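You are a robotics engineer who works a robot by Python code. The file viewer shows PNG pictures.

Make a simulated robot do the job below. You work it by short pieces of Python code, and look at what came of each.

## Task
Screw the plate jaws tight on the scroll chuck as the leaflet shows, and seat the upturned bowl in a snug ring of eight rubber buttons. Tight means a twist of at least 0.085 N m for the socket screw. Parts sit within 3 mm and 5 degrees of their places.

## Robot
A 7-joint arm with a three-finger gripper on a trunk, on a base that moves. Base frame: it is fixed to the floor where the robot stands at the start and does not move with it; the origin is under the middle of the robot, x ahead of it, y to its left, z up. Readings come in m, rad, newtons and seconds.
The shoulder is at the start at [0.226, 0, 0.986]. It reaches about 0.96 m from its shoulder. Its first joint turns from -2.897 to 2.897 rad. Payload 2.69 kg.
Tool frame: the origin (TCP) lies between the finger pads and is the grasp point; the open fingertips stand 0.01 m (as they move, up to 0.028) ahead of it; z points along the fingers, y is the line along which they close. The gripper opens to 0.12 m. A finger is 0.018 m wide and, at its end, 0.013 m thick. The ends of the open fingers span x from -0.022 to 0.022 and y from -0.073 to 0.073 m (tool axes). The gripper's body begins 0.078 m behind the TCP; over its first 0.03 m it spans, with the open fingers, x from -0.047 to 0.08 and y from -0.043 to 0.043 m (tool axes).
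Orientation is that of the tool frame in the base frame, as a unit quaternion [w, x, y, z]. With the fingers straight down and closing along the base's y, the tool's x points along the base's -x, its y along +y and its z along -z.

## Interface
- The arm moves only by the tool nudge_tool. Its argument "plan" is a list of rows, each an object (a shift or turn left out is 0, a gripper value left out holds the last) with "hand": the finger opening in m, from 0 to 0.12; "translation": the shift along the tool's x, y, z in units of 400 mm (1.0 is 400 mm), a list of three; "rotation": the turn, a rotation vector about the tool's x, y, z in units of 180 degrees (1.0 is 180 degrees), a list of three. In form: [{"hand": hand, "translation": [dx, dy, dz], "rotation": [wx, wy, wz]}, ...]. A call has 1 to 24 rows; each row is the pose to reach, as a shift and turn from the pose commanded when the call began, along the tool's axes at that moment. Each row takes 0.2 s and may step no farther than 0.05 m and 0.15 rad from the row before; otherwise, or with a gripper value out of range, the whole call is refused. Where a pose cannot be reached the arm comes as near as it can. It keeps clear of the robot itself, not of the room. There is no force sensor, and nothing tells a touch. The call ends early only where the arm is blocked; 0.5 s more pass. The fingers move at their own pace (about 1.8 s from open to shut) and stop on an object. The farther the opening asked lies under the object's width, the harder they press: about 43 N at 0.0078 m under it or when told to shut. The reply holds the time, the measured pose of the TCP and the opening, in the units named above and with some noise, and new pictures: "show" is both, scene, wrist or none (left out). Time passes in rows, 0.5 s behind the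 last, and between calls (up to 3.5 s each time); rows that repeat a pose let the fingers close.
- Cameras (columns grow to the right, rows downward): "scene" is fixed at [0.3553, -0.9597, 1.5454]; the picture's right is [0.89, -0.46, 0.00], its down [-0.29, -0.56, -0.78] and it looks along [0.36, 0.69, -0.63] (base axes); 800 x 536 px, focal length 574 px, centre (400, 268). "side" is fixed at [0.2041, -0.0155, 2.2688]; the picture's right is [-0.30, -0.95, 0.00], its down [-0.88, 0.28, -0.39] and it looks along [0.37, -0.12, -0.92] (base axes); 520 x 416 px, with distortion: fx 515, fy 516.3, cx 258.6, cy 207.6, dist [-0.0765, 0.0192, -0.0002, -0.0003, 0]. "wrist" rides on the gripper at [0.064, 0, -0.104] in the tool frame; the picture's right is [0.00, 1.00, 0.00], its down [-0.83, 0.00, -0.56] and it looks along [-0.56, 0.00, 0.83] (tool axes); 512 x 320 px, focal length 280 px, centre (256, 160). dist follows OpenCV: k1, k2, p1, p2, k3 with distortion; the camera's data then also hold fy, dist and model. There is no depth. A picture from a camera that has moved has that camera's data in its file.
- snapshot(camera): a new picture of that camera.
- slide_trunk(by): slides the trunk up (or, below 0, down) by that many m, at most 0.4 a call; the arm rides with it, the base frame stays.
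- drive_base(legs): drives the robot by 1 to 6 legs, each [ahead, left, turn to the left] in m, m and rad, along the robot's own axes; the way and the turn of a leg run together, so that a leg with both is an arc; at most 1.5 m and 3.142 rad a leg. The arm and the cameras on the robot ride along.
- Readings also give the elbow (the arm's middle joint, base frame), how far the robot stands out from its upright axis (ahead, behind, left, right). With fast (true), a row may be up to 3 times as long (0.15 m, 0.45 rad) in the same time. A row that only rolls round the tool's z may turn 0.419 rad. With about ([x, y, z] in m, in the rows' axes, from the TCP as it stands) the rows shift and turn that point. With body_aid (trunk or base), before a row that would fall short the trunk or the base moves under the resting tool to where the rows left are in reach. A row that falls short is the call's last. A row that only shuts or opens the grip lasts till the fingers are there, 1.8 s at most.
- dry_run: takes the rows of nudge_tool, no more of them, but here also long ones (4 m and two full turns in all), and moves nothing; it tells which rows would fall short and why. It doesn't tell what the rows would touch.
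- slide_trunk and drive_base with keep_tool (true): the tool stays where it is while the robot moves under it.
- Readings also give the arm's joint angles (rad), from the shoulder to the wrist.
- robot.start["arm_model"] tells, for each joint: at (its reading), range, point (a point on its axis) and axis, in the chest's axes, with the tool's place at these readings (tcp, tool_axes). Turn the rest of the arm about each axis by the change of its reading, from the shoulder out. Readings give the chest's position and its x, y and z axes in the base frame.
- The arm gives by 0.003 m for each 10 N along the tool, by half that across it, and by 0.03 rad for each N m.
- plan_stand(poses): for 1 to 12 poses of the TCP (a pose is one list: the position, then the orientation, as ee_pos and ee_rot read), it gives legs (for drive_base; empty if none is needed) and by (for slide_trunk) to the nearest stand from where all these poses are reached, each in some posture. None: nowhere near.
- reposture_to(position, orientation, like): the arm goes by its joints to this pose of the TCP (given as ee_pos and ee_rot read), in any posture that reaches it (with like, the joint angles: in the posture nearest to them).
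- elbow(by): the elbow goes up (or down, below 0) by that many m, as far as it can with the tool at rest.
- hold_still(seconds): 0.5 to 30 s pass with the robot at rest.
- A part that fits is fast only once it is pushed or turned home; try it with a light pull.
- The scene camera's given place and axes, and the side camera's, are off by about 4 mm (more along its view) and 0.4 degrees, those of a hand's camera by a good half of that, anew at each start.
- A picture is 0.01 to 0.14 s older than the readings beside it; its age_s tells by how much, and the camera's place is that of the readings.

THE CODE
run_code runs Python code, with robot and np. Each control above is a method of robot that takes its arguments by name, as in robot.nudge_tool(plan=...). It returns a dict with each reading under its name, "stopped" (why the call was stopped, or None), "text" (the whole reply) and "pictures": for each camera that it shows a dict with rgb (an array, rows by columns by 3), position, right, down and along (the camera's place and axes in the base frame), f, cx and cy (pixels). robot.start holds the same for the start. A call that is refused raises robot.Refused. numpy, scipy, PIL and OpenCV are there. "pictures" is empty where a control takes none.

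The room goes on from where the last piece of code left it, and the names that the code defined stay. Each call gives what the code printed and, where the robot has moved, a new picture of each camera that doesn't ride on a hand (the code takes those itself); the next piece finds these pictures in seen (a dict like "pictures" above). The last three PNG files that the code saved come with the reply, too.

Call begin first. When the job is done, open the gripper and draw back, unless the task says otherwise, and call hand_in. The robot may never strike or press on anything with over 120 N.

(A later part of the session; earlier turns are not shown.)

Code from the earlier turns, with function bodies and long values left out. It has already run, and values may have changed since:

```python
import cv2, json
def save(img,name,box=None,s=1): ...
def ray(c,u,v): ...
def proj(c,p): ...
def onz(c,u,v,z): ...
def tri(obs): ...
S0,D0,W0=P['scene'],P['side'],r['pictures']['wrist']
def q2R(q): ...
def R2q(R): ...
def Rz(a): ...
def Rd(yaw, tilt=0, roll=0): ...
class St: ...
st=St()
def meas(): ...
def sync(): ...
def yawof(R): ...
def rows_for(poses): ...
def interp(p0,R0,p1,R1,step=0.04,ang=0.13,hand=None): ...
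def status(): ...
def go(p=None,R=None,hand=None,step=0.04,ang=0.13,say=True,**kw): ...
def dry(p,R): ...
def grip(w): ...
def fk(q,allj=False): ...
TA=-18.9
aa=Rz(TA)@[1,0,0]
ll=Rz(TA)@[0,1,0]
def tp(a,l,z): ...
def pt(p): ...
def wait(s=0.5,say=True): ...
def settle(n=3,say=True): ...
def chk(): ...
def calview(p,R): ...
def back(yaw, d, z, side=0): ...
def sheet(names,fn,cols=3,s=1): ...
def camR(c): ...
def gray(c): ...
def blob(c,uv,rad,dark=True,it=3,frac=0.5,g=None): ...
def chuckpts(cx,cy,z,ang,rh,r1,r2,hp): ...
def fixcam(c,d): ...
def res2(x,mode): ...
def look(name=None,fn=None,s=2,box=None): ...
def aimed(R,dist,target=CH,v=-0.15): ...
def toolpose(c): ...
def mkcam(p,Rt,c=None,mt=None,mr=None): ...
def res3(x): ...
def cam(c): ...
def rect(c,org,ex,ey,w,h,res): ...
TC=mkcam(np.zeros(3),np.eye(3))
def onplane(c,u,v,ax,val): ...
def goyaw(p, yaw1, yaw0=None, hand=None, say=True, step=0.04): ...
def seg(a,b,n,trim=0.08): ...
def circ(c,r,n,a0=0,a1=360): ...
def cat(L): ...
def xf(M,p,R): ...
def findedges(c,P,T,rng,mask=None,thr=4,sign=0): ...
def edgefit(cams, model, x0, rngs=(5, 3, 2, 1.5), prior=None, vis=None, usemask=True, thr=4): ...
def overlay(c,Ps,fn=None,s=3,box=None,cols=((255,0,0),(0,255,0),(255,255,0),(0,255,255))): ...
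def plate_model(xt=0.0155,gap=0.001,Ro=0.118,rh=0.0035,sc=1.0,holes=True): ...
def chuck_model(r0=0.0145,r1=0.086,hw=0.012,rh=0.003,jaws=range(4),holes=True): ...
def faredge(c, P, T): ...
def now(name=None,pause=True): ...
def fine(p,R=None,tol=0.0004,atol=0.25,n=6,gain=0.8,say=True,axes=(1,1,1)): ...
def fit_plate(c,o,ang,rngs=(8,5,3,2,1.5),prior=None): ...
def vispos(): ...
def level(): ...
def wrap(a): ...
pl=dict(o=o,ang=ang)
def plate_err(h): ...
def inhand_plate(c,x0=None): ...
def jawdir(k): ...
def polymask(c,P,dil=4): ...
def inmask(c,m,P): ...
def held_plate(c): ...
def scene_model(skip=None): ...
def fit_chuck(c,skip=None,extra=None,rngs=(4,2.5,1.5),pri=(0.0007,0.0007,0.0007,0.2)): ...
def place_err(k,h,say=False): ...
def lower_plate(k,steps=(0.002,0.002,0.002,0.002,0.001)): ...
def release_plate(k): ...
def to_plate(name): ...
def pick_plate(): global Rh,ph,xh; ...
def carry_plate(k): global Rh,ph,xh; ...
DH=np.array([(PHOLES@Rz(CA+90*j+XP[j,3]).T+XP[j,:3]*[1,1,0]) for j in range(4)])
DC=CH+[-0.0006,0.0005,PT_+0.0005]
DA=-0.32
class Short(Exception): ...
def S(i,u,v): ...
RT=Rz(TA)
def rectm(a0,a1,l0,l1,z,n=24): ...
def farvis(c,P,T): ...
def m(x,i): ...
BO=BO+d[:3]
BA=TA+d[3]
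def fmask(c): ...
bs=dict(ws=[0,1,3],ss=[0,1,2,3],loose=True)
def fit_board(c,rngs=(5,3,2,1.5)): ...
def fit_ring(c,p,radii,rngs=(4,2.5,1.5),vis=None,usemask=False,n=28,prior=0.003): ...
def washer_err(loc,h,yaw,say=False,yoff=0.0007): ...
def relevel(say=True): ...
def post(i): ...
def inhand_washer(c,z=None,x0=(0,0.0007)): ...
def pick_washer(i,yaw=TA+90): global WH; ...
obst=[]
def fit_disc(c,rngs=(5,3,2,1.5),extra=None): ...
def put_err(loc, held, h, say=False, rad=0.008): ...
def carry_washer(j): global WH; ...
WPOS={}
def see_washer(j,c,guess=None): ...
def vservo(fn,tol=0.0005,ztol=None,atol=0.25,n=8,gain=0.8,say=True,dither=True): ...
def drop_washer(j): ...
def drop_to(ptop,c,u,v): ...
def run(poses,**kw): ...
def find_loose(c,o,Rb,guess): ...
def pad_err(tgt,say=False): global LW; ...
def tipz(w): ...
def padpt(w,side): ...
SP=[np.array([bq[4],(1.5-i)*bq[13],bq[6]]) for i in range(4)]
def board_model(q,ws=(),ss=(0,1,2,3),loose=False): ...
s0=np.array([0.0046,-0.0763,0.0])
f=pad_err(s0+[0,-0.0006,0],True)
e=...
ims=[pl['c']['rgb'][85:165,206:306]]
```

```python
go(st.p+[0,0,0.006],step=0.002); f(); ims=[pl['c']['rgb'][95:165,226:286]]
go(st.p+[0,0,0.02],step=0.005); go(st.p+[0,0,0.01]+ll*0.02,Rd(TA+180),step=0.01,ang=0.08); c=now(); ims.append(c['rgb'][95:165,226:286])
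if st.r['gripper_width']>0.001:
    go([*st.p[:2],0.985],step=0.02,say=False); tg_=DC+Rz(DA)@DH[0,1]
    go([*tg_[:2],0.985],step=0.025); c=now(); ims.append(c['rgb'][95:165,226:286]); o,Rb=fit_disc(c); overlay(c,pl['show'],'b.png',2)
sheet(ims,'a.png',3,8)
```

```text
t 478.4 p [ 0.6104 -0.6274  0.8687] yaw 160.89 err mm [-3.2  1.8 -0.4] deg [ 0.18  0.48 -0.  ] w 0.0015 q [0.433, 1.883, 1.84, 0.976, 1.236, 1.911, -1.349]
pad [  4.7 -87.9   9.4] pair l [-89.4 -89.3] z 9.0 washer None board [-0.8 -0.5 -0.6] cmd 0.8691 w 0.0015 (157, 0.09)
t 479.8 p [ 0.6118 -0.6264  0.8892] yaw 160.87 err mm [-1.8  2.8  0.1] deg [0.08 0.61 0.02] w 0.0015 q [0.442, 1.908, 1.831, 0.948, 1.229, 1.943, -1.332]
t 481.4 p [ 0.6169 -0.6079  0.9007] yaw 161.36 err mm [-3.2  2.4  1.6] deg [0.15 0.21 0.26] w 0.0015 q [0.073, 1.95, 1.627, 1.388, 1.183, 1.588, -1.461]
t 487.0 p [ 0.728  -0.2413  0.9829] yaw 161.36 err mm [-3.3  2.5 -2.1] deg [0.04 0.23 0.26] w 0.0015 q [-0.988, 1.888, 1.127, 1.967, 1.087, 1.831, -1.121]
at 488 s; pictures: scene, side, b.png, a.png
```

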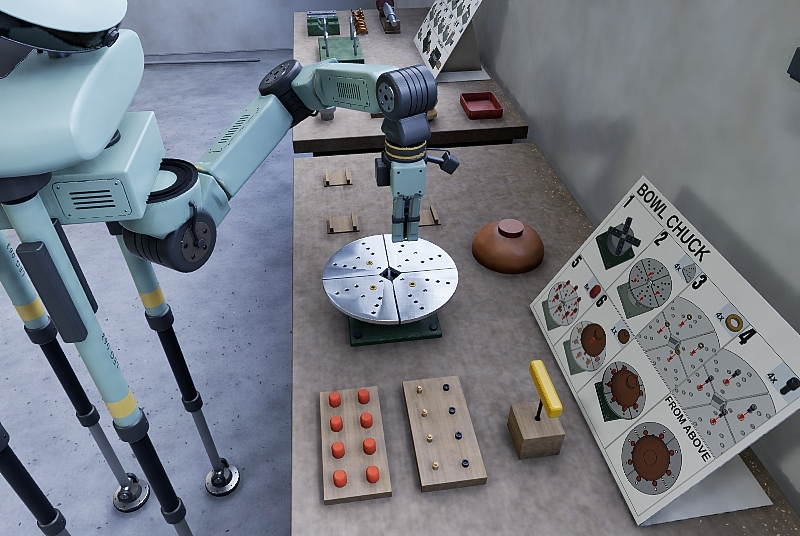

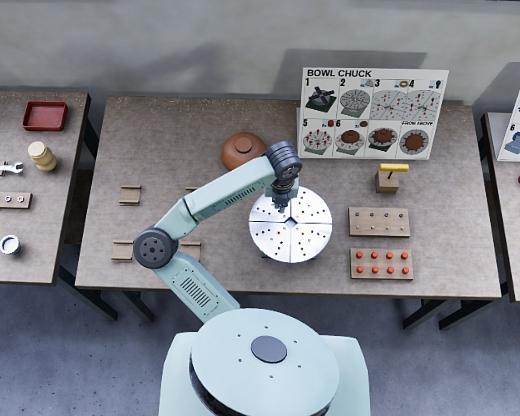

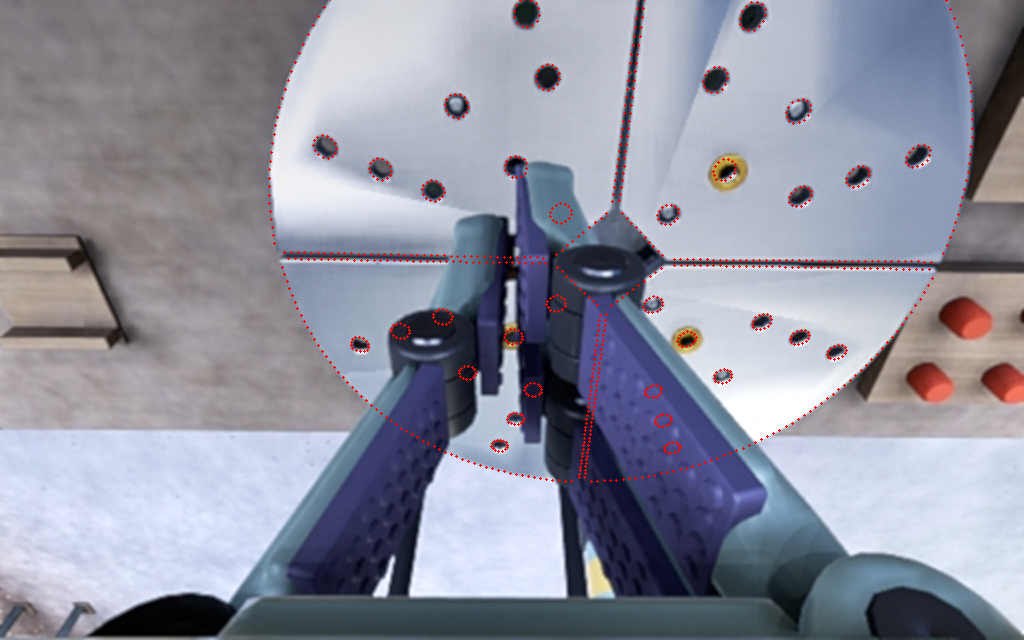

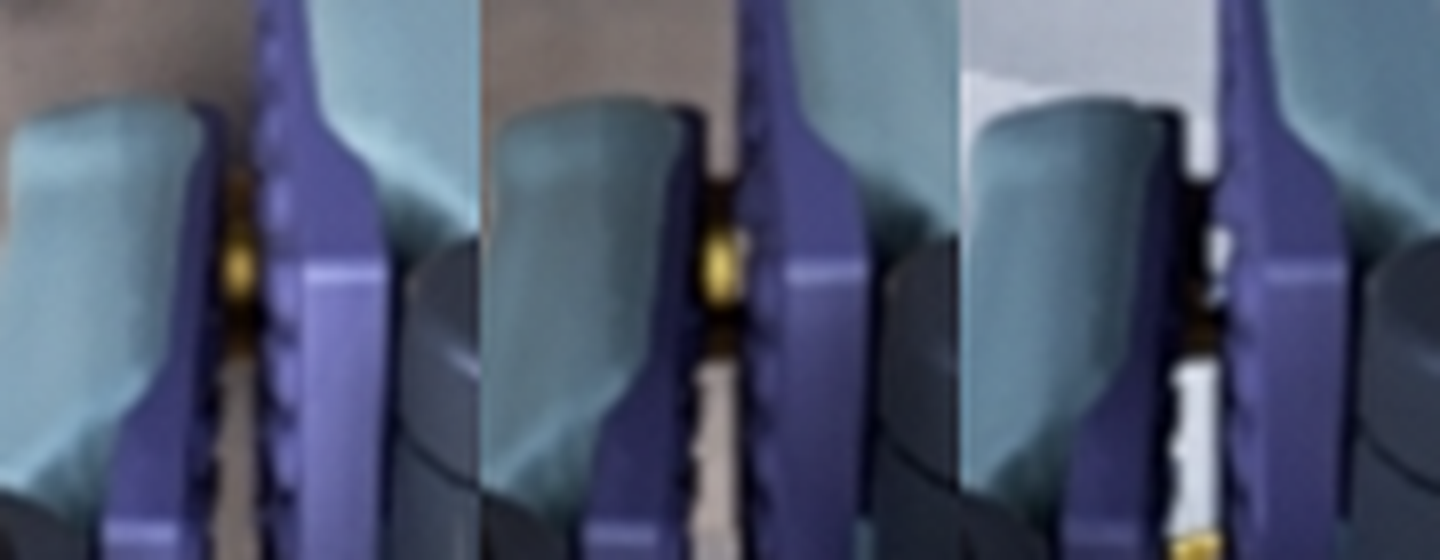

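```python
acc=np.mean([robot.snapshot(camera='scene')['pictures']['scene']['rgb'].astype(float) for i in range(6)],0).astype(np.uint8)
save(acc,'a.png',(380,205,430,255),20)
g=c['rgb'].astype(float)[:,254:257].mean(1); print([(v,g[v].round().tolist()) for v in range(112,146)])
for z in (0.018,0.021,0.024,0.027): print(z,onplane(TC,255.5,128.7,2,z)*1e3, 2*280.5*0.006/np.linalg.norm(onplane(TC,255.5,128.7,2,z)-TC['position']))
```

```text
[(112, [172.0, 177.0, 191.0]), (113, [171.0, 176.0, 190.0]), (114, [170.0, 175.0, 190.0]), (115, [165.0, 170.0, 185.0]), (116, [130.0, 135.0, 148.0]), (117, [66.0, 68.0, 79.0]), (118, [14.0, 13.0, 22.0]), (119, [7.0, 4.0, 12.0]), (120, [6.0, 4.0, 12.0]), (121, [4.0, 2.0, 11.0]), (122, [4.0, 4.0, 12.0]), (123, [10.0, 10.0, 17.0]), (124, [15.0, 15.0, 22.0]), (125, [14.0, 16.0, 22.0]), (126, [15.0, 15.0, 22.0]), (127, [14.0, 14.0, 21.0]), (128, [11.0, 11.0, 16.0]), (129, [9.0, 7.0, 13.0]), (130, [19.0, 15.0, 19.0]), (131, [26.0, 21.0, 24.0]), (132, [29.0, 24.0, 26.0]), (133, [18.0, 14.0, 15.0]), (134, [11.0, 6.0, 6.0]), (135, [16.0, 10.0, 7.0]), (136, [24.0, 16.0, 12.0]), (137, [26.0, 19.0, 13.0]), (138, [24.0, 20.0, 17.0]), (139, [59.0, 58.0, 62.0]), (140, [139.0, 142.0, 151.0]), (141, [207.0, 212.0, 223.0]), (142, [213.0, 219.0, 231.0]), (143, [202.0, 208.0, 220.0]), (144, [199.0, 206.0, 218.0]), (145, [198.0, 206.0, 218.0])]
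0.018 [ 1.0251 -0.4136 18.    ] 24.550515915978444
0.021 [-0.5273 -0.4165 21.    ] 23.96021116154466
0.024 [-2.0796 -0.4194 24.    ] 23.39762703784726
0.027 [-3.632  -0.4223 27.    ] 22.86085570527379
at 488 s; pictures: a.png
```

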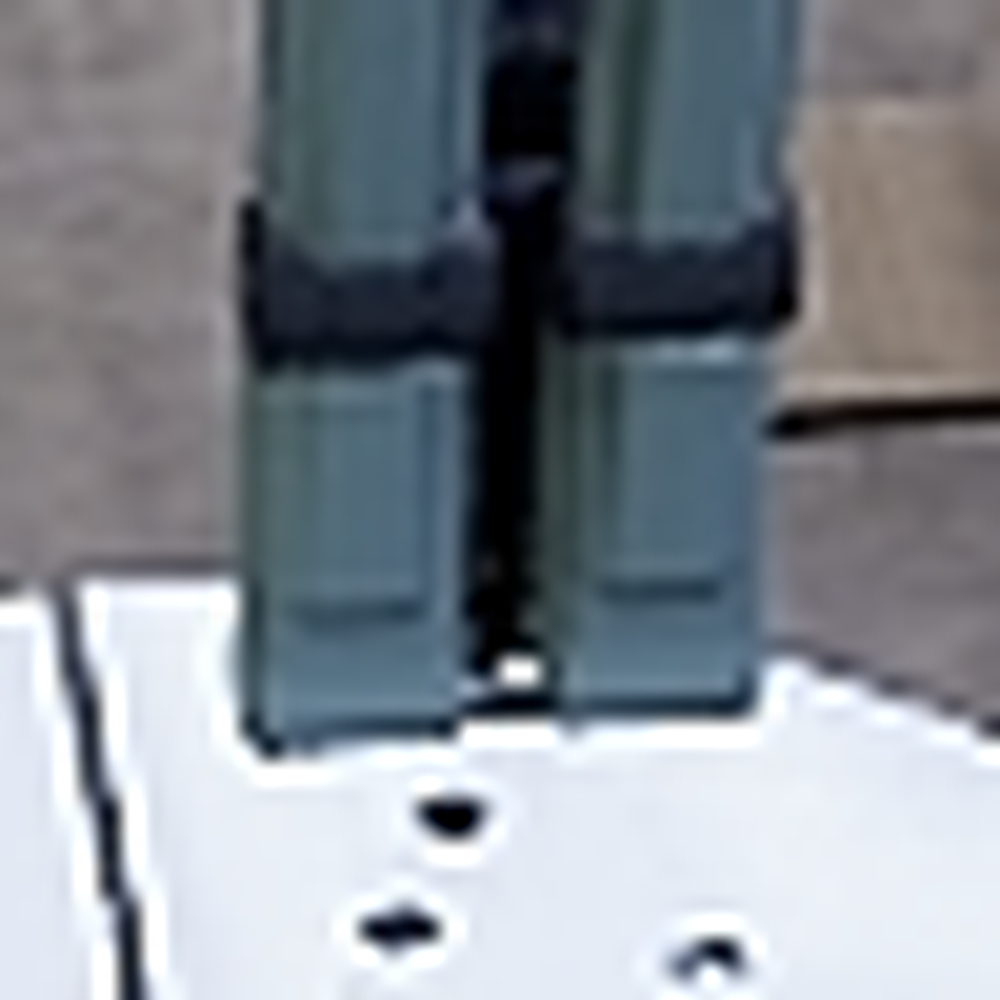

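```python
R=Rd(TA+180,0,-22); foot=np.array([-0.0024,0,0.031]); locf=DH[0,1]-ll*0.0062
ptcp=DC+Rz(DA)@locf-R@foot; print(dry(ptcp,R))
bulb=lambda w_: (R@np.array([0,-w_/2-0.007,tipz(w_)-0.0055]))[2]-0.0055-(R@foot)[2]
print('bulb bottom relative to rim',bulb(0.0015)*1e3,bulb(0.011)*1e3)
go(ptcp+[0,0,0.025],R,step=0.015,ang=0.08)
vservo(put_err(locf,foot,0.008,True),tol=0.0008,ztol=0.001)
vservo(put_err(locf,foot,0.003,True),tol=0.0006,ztol=0.0006)
overlay(pl['c'],pl['show'],'a.png',3);
```

```text
every row is in reach
bulb bottom relative to rim 0.4617661798843667 -2.4727138289570987
t 488.9 p [ 0.7324 -0.2377  0.965 ] yaw 161.20 err mm [-2.9  1.8  1.2] deg [ 0.09  0.41 -0.07] w 0.0015 q [-1.15, 1.684, 1.094, 2.009, 1.021, 1.63, -1.0]
disc [ 0.7 -0.5  0.2] err [  3.96  -2.59 -18.34] TCP over disc 55.06 cmd 0.9638 (603, 0.34)
disc [-0.1 -0.1 -0.8] err [0.55 0.69 1.38] TCP over disc 35.37 cmd 0.9455 (622, 0.3)
disc [0.  0.  0.4] err [-0.73 -0.23  0.46] TCP over disc 36.30 cmd 0.9466 (611, 0.34)
servo 2 left mm [-0.73 -0.23  0.46] deg 0.00 (611, 0.34)
disc [0.  0.  0.4] err [-0.73 -0.23 -4.53] TCP over disc 36.29 cmd 0.9466 (614, 0.33)
disc [ 0.2 -0.6 -0.4] err [-0.46  0.02 -0.59] TCP over disc 32.34 cmd 0.9421 (604, 0.37)
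servo 1 left mm [-0.46  0.02 -0.59] deg 0.00 (604, 0.37)
at 491 s; pictures: scene, side, a.png
```

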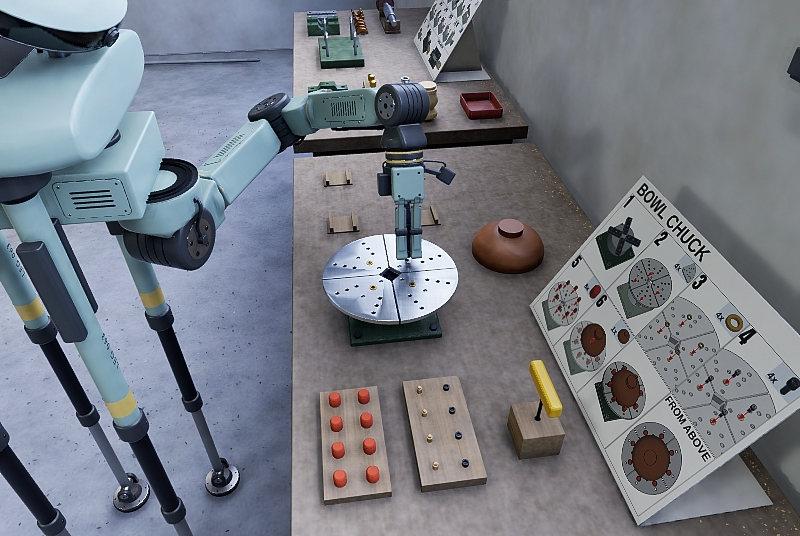

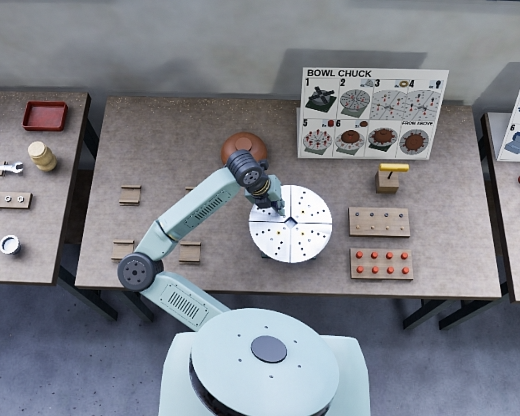

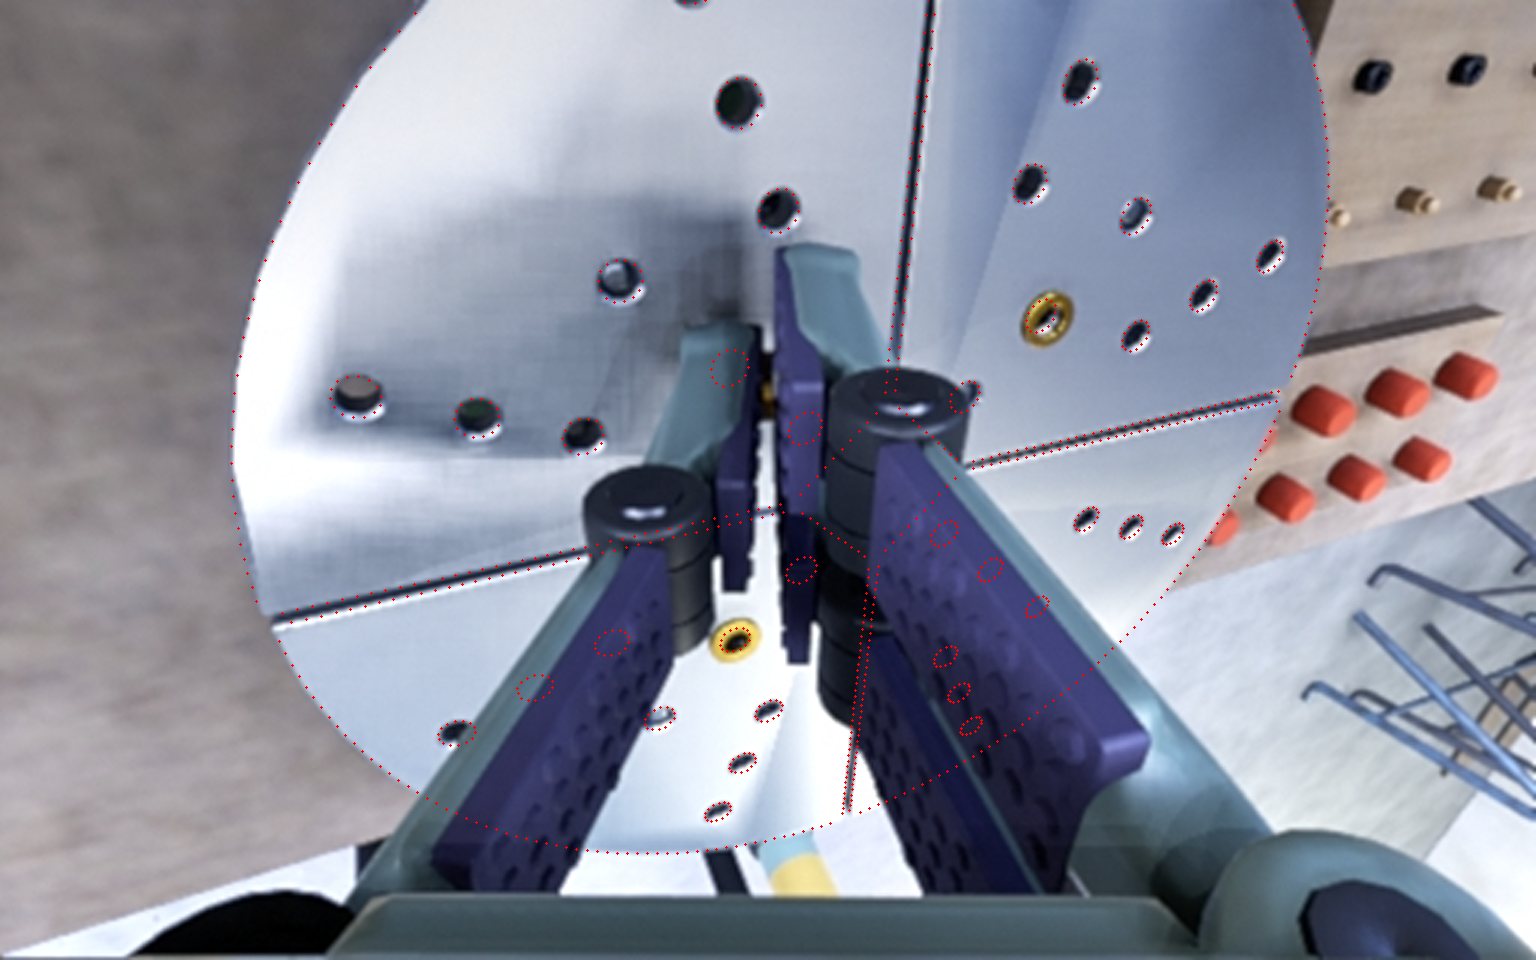

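```python
go(st.p+[0,0,-0.001],say=False); put_err(locf,foot,0.003,True)(); ims=[pl['c']['rgb'][85:165,206:306]]
grip(0.0105); c=now(); ims.append(c['rgb'][85:165,206:306]); put_err(locf,foot,0.003,True)()
sheet(ims,'a.png',2,7)
```

```text
disc [ 0.1 -0.7 -0.4] err [-0.56 -0.14 -0.67] TCP over disc 32.42 cmd 0.9411 (609, 0.32)
t 491.7 p [ 0.7367 -0.2403  0.942 ] yaw 161.06 err mm [-2.3  1.4  0.9] deg [ 0.29  0.24 -0.16] w 0.0101 q [-1.15, 1.656, 1.138, 2.026, 1.065, 1.604, -0.99]
disc [ 0.1 -0.7 -0.4] err [-0.57 -0.16 -0.68] TCP over disc 32.44 cmd 0.9411 (601, 0.33)
at 492 s; pictures: scene, side, a.png
```

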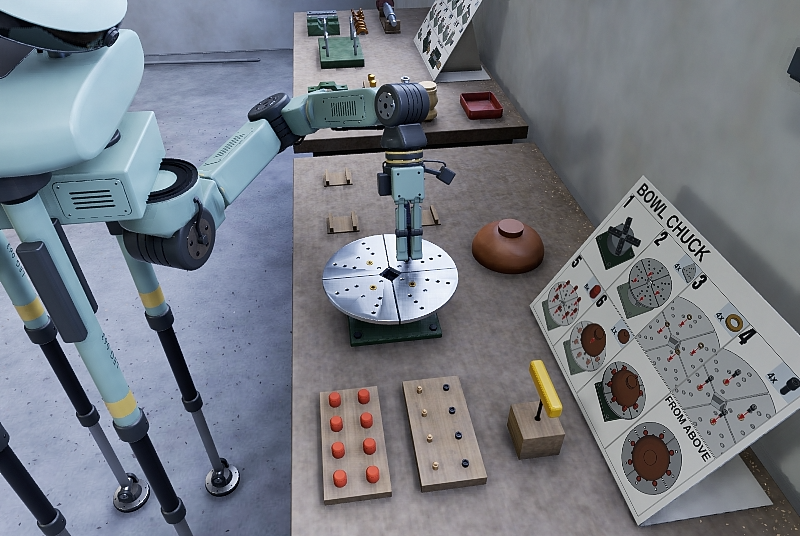

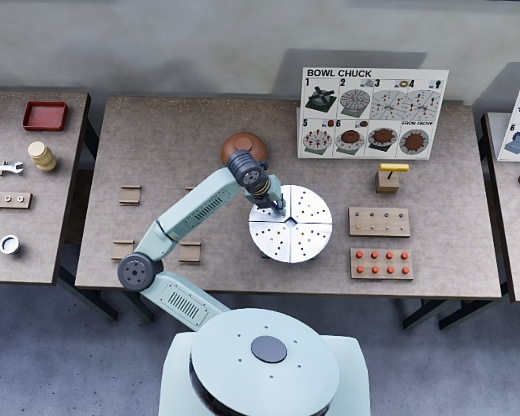

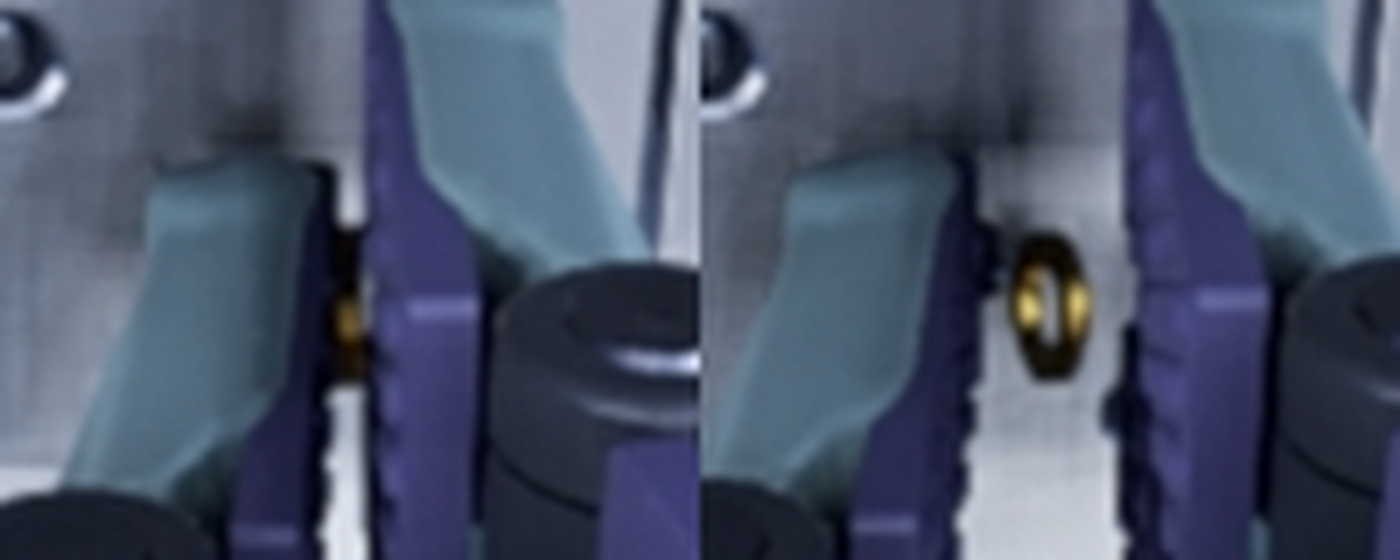

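```python
c=now(); o,Rb=fit_disc(c); hole=o+Rb@DH[0,1]
ctr=onz(c,256.0,128.7,o[2]+0.006); print('centre rel. hole (a,l,z)',RT.T@(ctr-hole)*1e3,' tool',c['R'].T@(ctr-c['p'])*1e3)
def ringpts(ctr,nrm,r_,off=0,n=30):
    nrm=nrm/np.linalg.norm(nrm); e1=np.cross(nrm,[0,0,1.]); e1/=np.linalg.norm(e1); e2=np.cross(nrm,e1); a=np.linspace(0,2*np.pi,n,endpoint=False)[:,None]
    return ctr+nrm*off+r_*(np.cos(a)*e1+np.sin(a)*e2)
ims=[overlay(c,[np.concatenate([ringpts(ctr,ll,r_,s_) for r_ in (0.006,0.0033) for s_ in (0.0008,-0.0008)]),circ(hole,0.0035,16)[0]],None,14,(231,103,281,153)),overlay(c,[],None,14,(231,103,281,153))]
sheet(ims,'a.png',2)
acc=np.mean([robot.snapshot(camera='scene')['pictures']['scene']['rgb'].astype(float) for i in range(4)],0).astype(np.uint8)
save(acc,'b.png',(385,230,435,280),16)
```

```text
centre rel. hole (a,l,z) [-1.5365 -4.7611  6.    ]  tool [-4.3806 -0.16   28.4497]
at 493 s; pictures: scene, side, a.png, b.png
```

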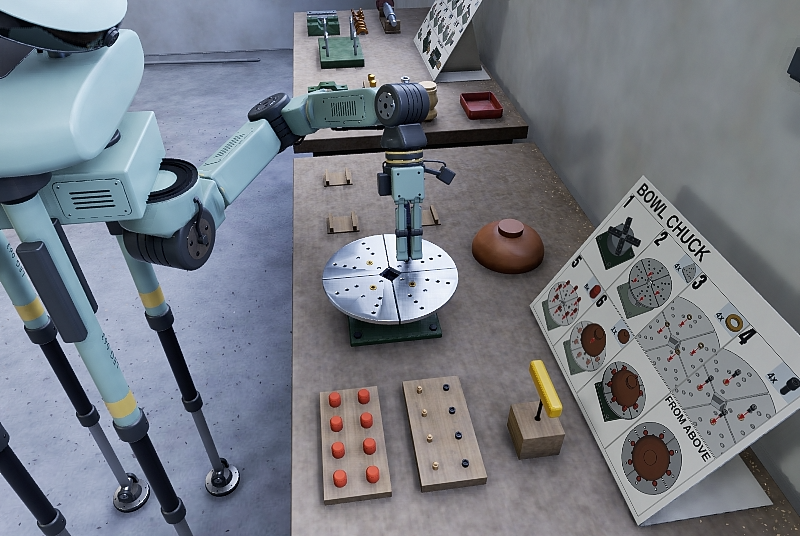

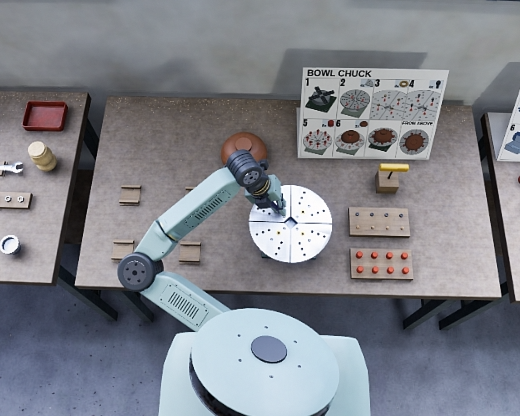

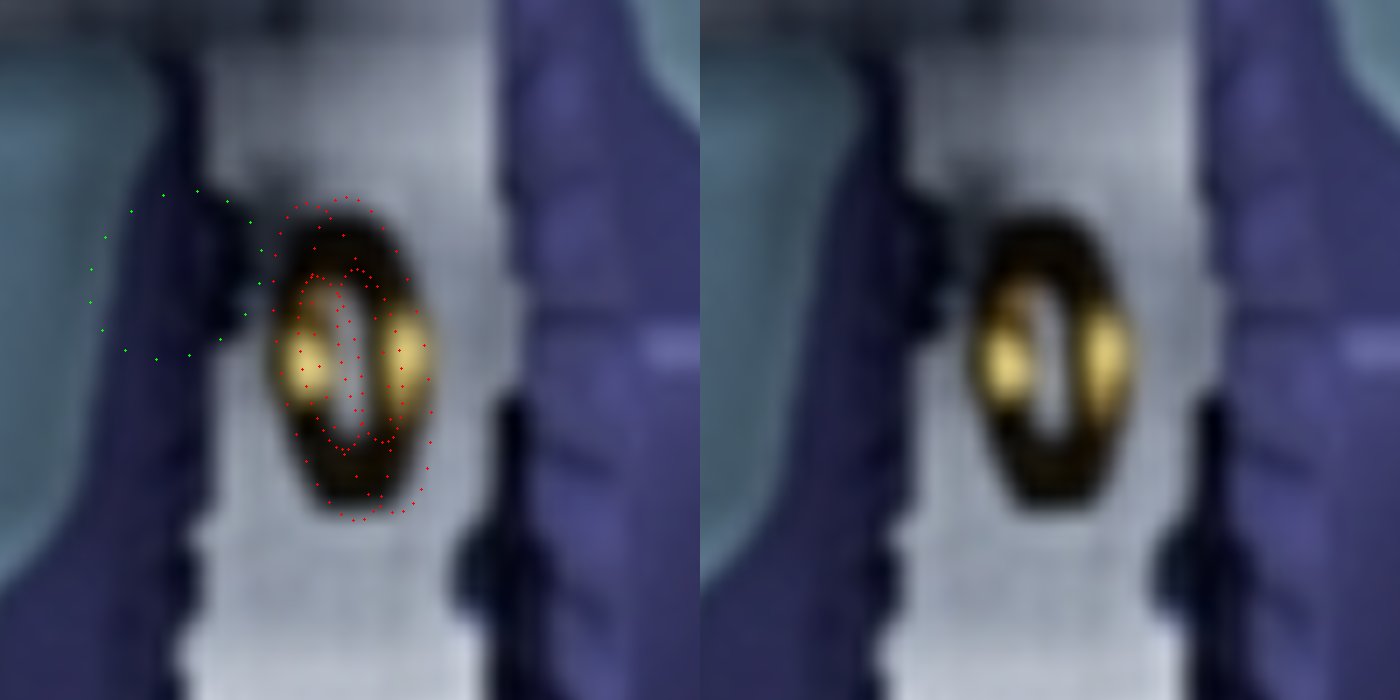

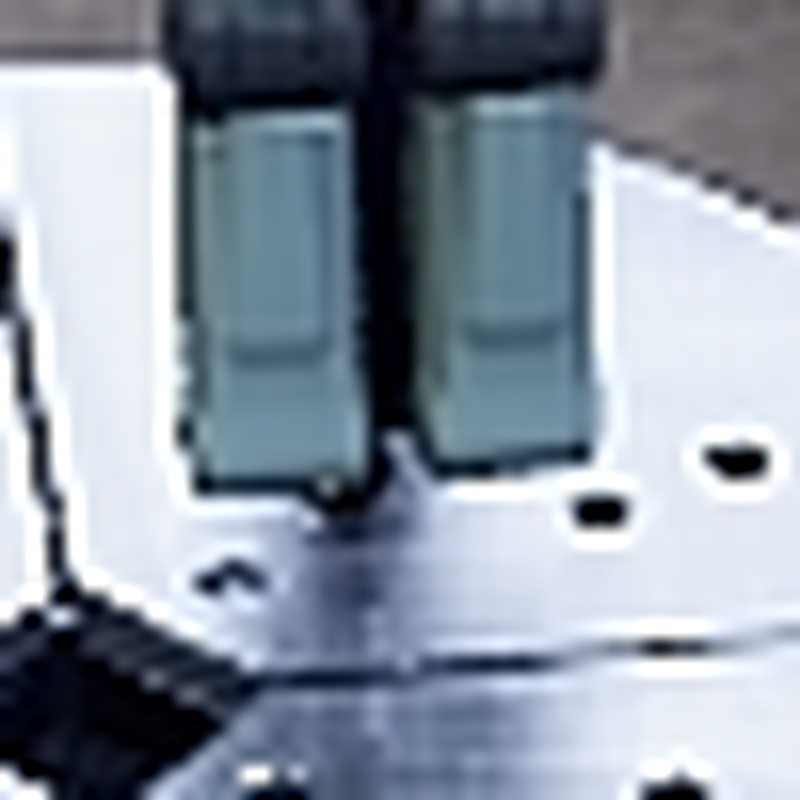

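```python
ims=[]
for i in range(6):
    go(st.p+ll*0.0017+[0,0,0.0001],step=0.0006,say=False); c=now(pause=False); ims.append(c['rgb'][90:170,216:296])
sheet(ims,'a.png',3,6)
```

```text
at 498 s; pictures: scene, side, a.png
```

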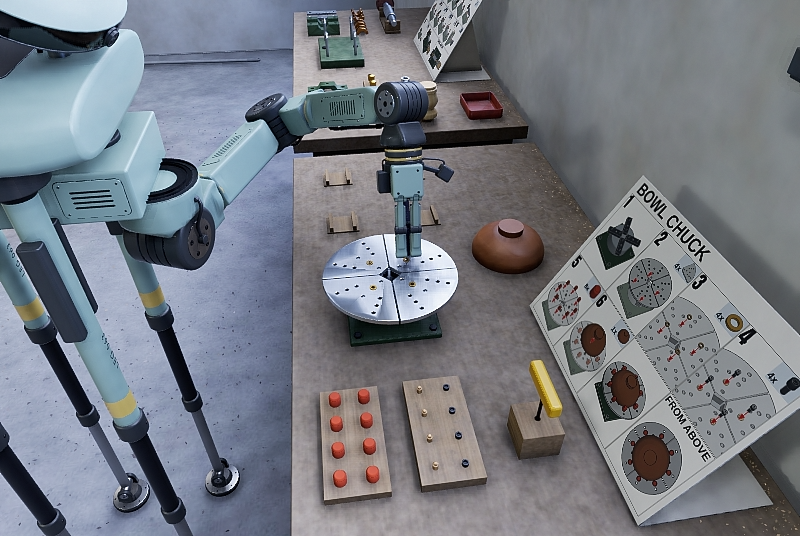

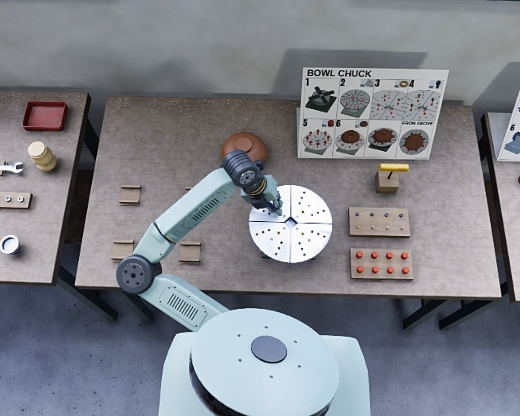

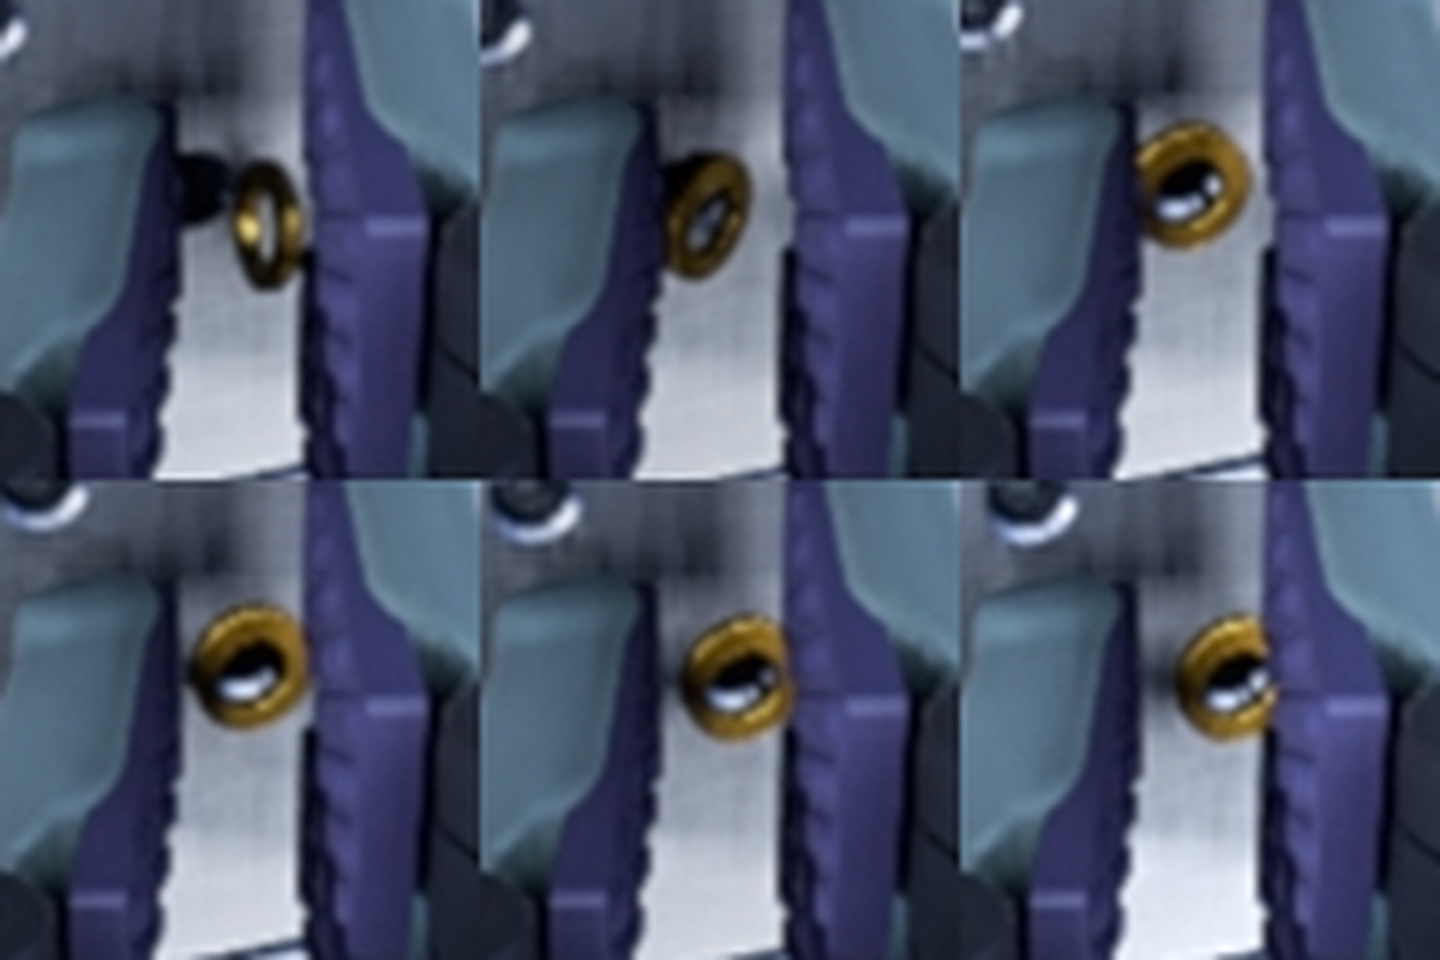

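```python
go(st.p+[0,0,0.012],step=0.004,say=False); obst.append((DH[0,1],0.008,0.008))
go([*back(TA+180,0.01,0.965)],Rd(TA+180),hand=0.09); st.yaw=TA+180
acc={j:[] for j in range(4)}
for y in (TA+180,TA+90):
    goyaw(back(y,0.0,0.96),y,say=False); c=now(); ims=[]
    for j in range(4): ims.append(see_washer(j,c)); acc[j].append(WPOS[j])
for j in range(4): WPOS[j]=np.mean(acc[j],0); print(j,(WPOS[j]-DH[j,1])*1e3)
sheet([cv2.resize(i,(380,380)) for i in ims],'a.png',4)
```

```text
t 499.9 p [ 0.6971 -0.2665  0.9649] yaw 161.47 err mm [-1.4  2.  -0.1] deg [0.15 0.21 0.37] w 0.0764 q [-0.974, 1.951, 1.175, 2.053, 1.044, 1.717, -1.203]
washer 0 off the hole by mm [-1.27  0.41  0.  ] colour centroid [-0.85  0.15  0.  ] (55, 0.19)
washer 1 off the hole by mm [ 1.02 -0.02  0.  ] colour centroid [ 1.46 -0.2   0.  ] (56, 0.37)
washer 2 off the hole by mm [0.42 0.09 0.  ] colour centroid [0.85 0.04 0.  ] (56, 0.2)
washer 3 off the hole by mm [-1.07 -0.82  0.  ] colour centroid [-0.51 -0.71  0.  ] (56, 0.1)
washer 0 off the hole by mm [-0.82  0.58  0.  ] colour centroid [-0.95  0.1   0.  ] (56, 0.34)
washer 1 off the hole by mm [0.94 0.15 0.  ] colour centroid [ 0.98 -0.51  0.  ] (56, 0.52)
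washer 2 off the hole by mm [0.31 0.15 0.  ] colour centroid [ 0.3  -0.32  0.  ] (56, 0.31)
washer 3 off the hole by mm [-0.84 -0.81  0.  ] colour centroid [-0.95 -1.03  0.  ] (56, 0.3)
0 [-1.0469  0.4945  0.    ]
1 [0.9806 0.0648 0.    ]
2 [0.365  0.1205 0.    ]
3 [-0.9571 -0.8172  0.    ]
at 504 s; pictures: scene, side, a.png
```

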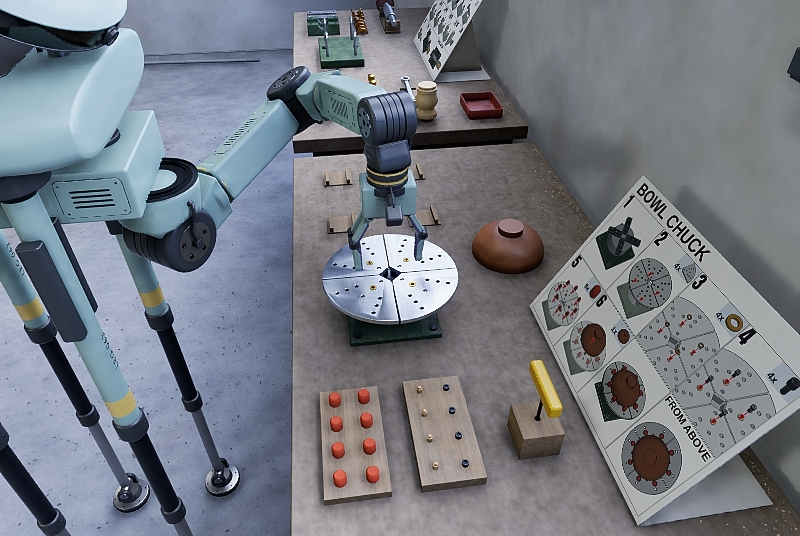

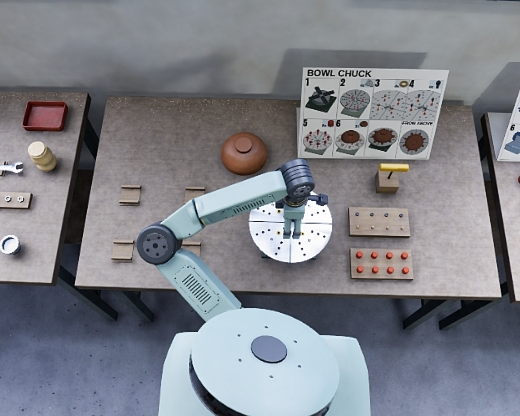

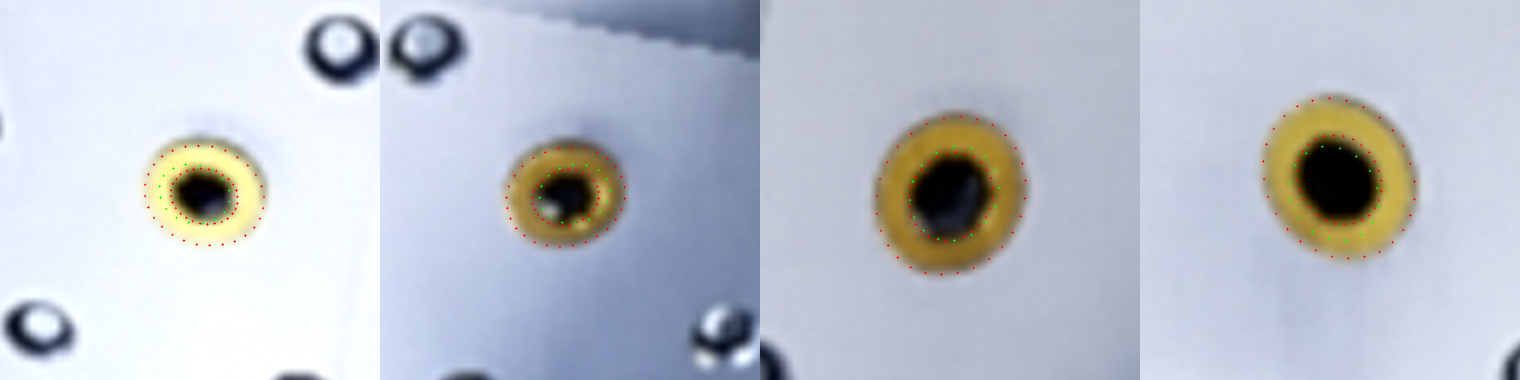

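```python
SZ=0.0238   # head top in the tool frame at pick-up
def screw_err(i,h,say=False):
    def fn():
        c=now(pause=False); o,R=fit_board(c); q=fit_ring(c,o+R@SP[i],(0.005,),vis=lambda c,P,T: farvis(c,P,T)); pl['show'].append(fit_ring.pts); pl['w']=q
        e=q+[0,0,h]-c['R'][:,1]*0.001-(c['p']+(c['R'][:,2]-[0,0,-1])*0.027)
        if say: print('head vs model',np.round((q-o-R@SP[i])*1e3,1),'err',np.round(e*1e3,2),'TCP over board %.2f'%((c['p'][2]-o[2])*1e3),edgefit.info,fit_ring.info)
        return e,0.
    return fn
def pick_screw(i,yaw=TA+90):
    global SH
    wp=BO+Rz(BA)@SP[i]
    go([*st.p[:2],0.985],say=False)
    goyaw([*wp[:2],0.985],yaw,hand=0.017,say=False); go([*wp[:2],0.885],step=0.025,say=False); relevel()
    vservo(screw_err(i,SZ+0.009),tol=0.0008,ztol=0.0015)
    vservo(screw_err(i,SZ,True),tol=0.0005,ztol=0.0005,gain=0.6)
    c=pl['c']; z=(c['R'].T@(pl['w']-c['p']))[2]; ims=[c['rgb'][80:170,216:296]]
    grip(0.012); grip(0.004); c=now(); ims.append(c['rgb'][80:170,216:296]); bs['ss'].remove(i)
    go(st.p+[0,0,0.008],step=0.002,say=False); go(st.p+[0,0,0.016],step=0.004); c=now(); ims.append(c['rgb'][80:170,216:296]); SH=z
    sheet(ims,'a.png',3,6); return c
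c=pick_screw(0)
```

```text
lean [-0.17 -0.15 -0.  ] -> [-0.19 -0.21 -0.  ]
servo 2 left mm [0.   0.73 0.03] deg 0.00 (78, 0.14)
head vs model [-0.5 -1.2 -0. ] err [ 0.03  0.72 -8.95] TCP over board 38.07 (77, 0.13) (20, 0.41)
head vs model [-0.6 -1.3 -0. ] err [-1.07 -0.06 -0.77] TCP over board 29.90 (75, 0.11) (20, 0.54)
head vs model [-0.4 -1.4 -0. ] err [-0.44  0.56 -0.2 ] TCP over board 29.32 (78, 0.1) (20, 0.26)
head vs model [-0.2 -1.5 -0. ] err [ 0.94  0.02 -0.22] TCP over board 29.35 (80, 0.12) (18, 0.39)
head vs model [-0.3 -1.4 -0. ] err [ 0.77  0.02 -0.14] TCP over board 29.27 (80, 0.13) (18, 0.33)
head vs model [-0.4 -1.4 -0. ] err [ 0.03 -0.34 -0.16] TCP over board 29.29 (78, 0.11) (20, 0.49)
servo 5 left mm [ 0.03 -0.34 -0.16] deg 0.00 (78, 0.11)
t 512.9 p [ 0.6796 -0.4793  0.8656] yaw 71.20 err mm [-4.1  0.9  0.7] deg [0.24 0.3  0.1 ] w 0.012 q [-0.337, 1.857, 1.513, 1.752, 1.276, 1.576, 0.145]
t 513.7 p [ 0.6812 -0.4786  0.865 ] yaw 71.20 err mm [-2.5  1.6  0.1] deg [0.24 0.3  0.1 ] w 0.0074 q [-0.337, 1.855, 1.513, 1.751, 1.278, 1.576, 0.147]
t 516.8 p [ 0.6801 -0.4782  0.8892] yaw 71.20 err mm [-3.6  2.   0.3] deg [0.15 0.23 0.1 ] w 0.0052 q [-0.337, 1.885, 1.48, 1.731, 1.244, 1.607, 0.154]
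at 517 s; pictures: scene, side, a.png
```

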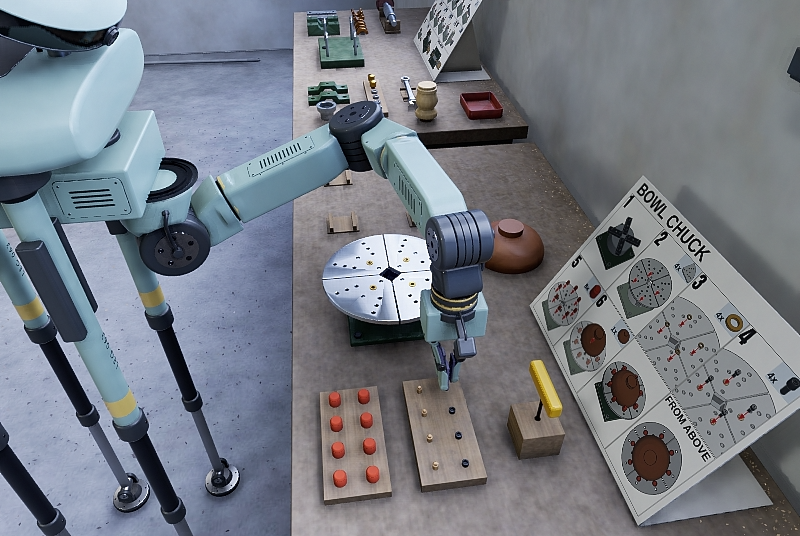

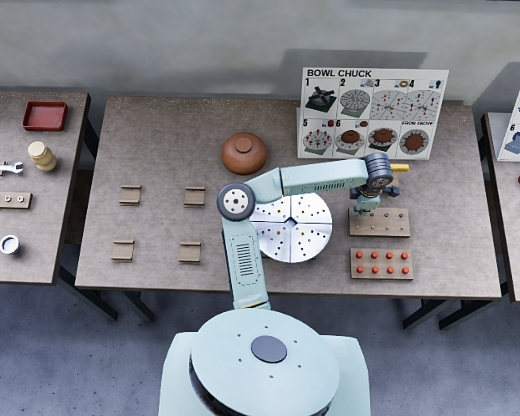

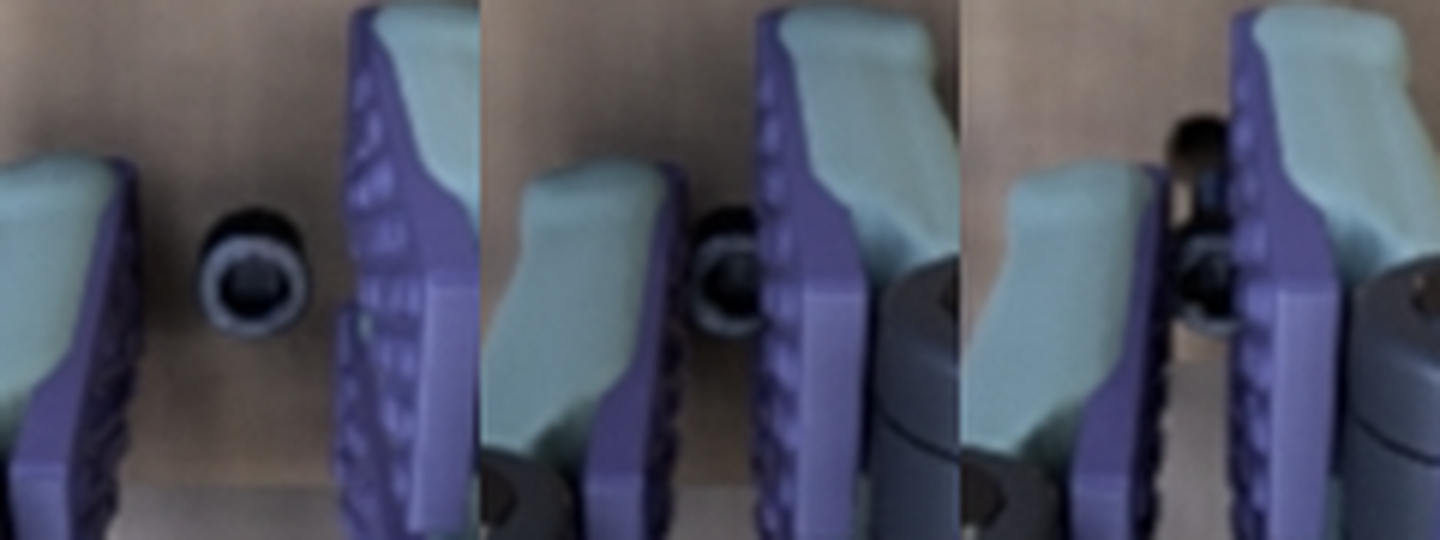

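```python
for i in range(3): wait(1.0)
go(st.p+[0,0,0.03],step=0.01); 
def avgw(n=4):
    c=now(); c['rgb']=np.mean([c['rgb']]+[robot.snapshot(camera='wrist')['pictures']['wrist']['rgb'] for i in range(n-1)],0).astype(np.uint8); return c
go([*st.p[:2],0.99],step=0.02,say=False); tg_=DC+Rz(DA)@DH[2,1]; go([*(tg_-aa*0.02+ll*0.02)[:2],0.99],step=0.03)
c=avgw(); save(c['rgb'],'a.png',(226,90,286,150),14)
acc=np.mean([robot.snapshot(camera='scene')['pictures']['scene']['rgb'].astype(float) for i in range(4)],0).astype(np.uint8)
u,v=proj(S0,meas()[0]-[0,0,0.03]); print(u,v); save(acc,'b.png',(int(u)-30,int(v)-30,int(u)+30,int(v)+30),14)
```

```text
t 518.3 p [ 0.68   -0.4782  0.8888] yaw 71.20 err mm [-3.7  2.  -0.1] deg [0.24 0.3  0.1 ] w 0.0052 q [-0.337, 1.885, 1.48, 1.731, 1.243, 1.607, 0.154]
t 519.3 p [ 0.68   -0.4782  0.8888] yaw 71.20 err mm [-3.7  2.  -0.1] deg [0.24 0.3  0.1 ] w 0.0052 q [-0.337, 1.885, 1.48, 1.731, 1.243, 1.607, 0.154]
t 520.3 p [ 0.68   -0.4782  0.8888] yaw 71.20 err mm [-3.7  2.  -0.1] deg [0.24 0.3  0.1 ] w 0.0052 q [-0.337, 1.885, 1.48, 1.731, 1.243, 1.607, 0.154]
t 521.5 p [ 0.6794 -0.478   0.9177] yaw 71.20 err mm [-4.3  2.2 -1.2] deg [0.24 0.3  0.1 ] w 0.0052 q [-0.333, 1.92, 1.442, 1.698, 1.204, 1.649, 0.168]
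t 524.7 p [ 0.629  -0.2564  0.9902] yaw 70.94 err mm [-4.2  4.   0.2] deg [ 0.01  0.42 -0.16] w 0.0052 q [-0.962, 1.897, 0.986, 2.185, 0.948, 1.81, 0.168]
353.6486829903212 259.1081685247131
at 525 s; pictures: scene, side, a.png, b.png
```

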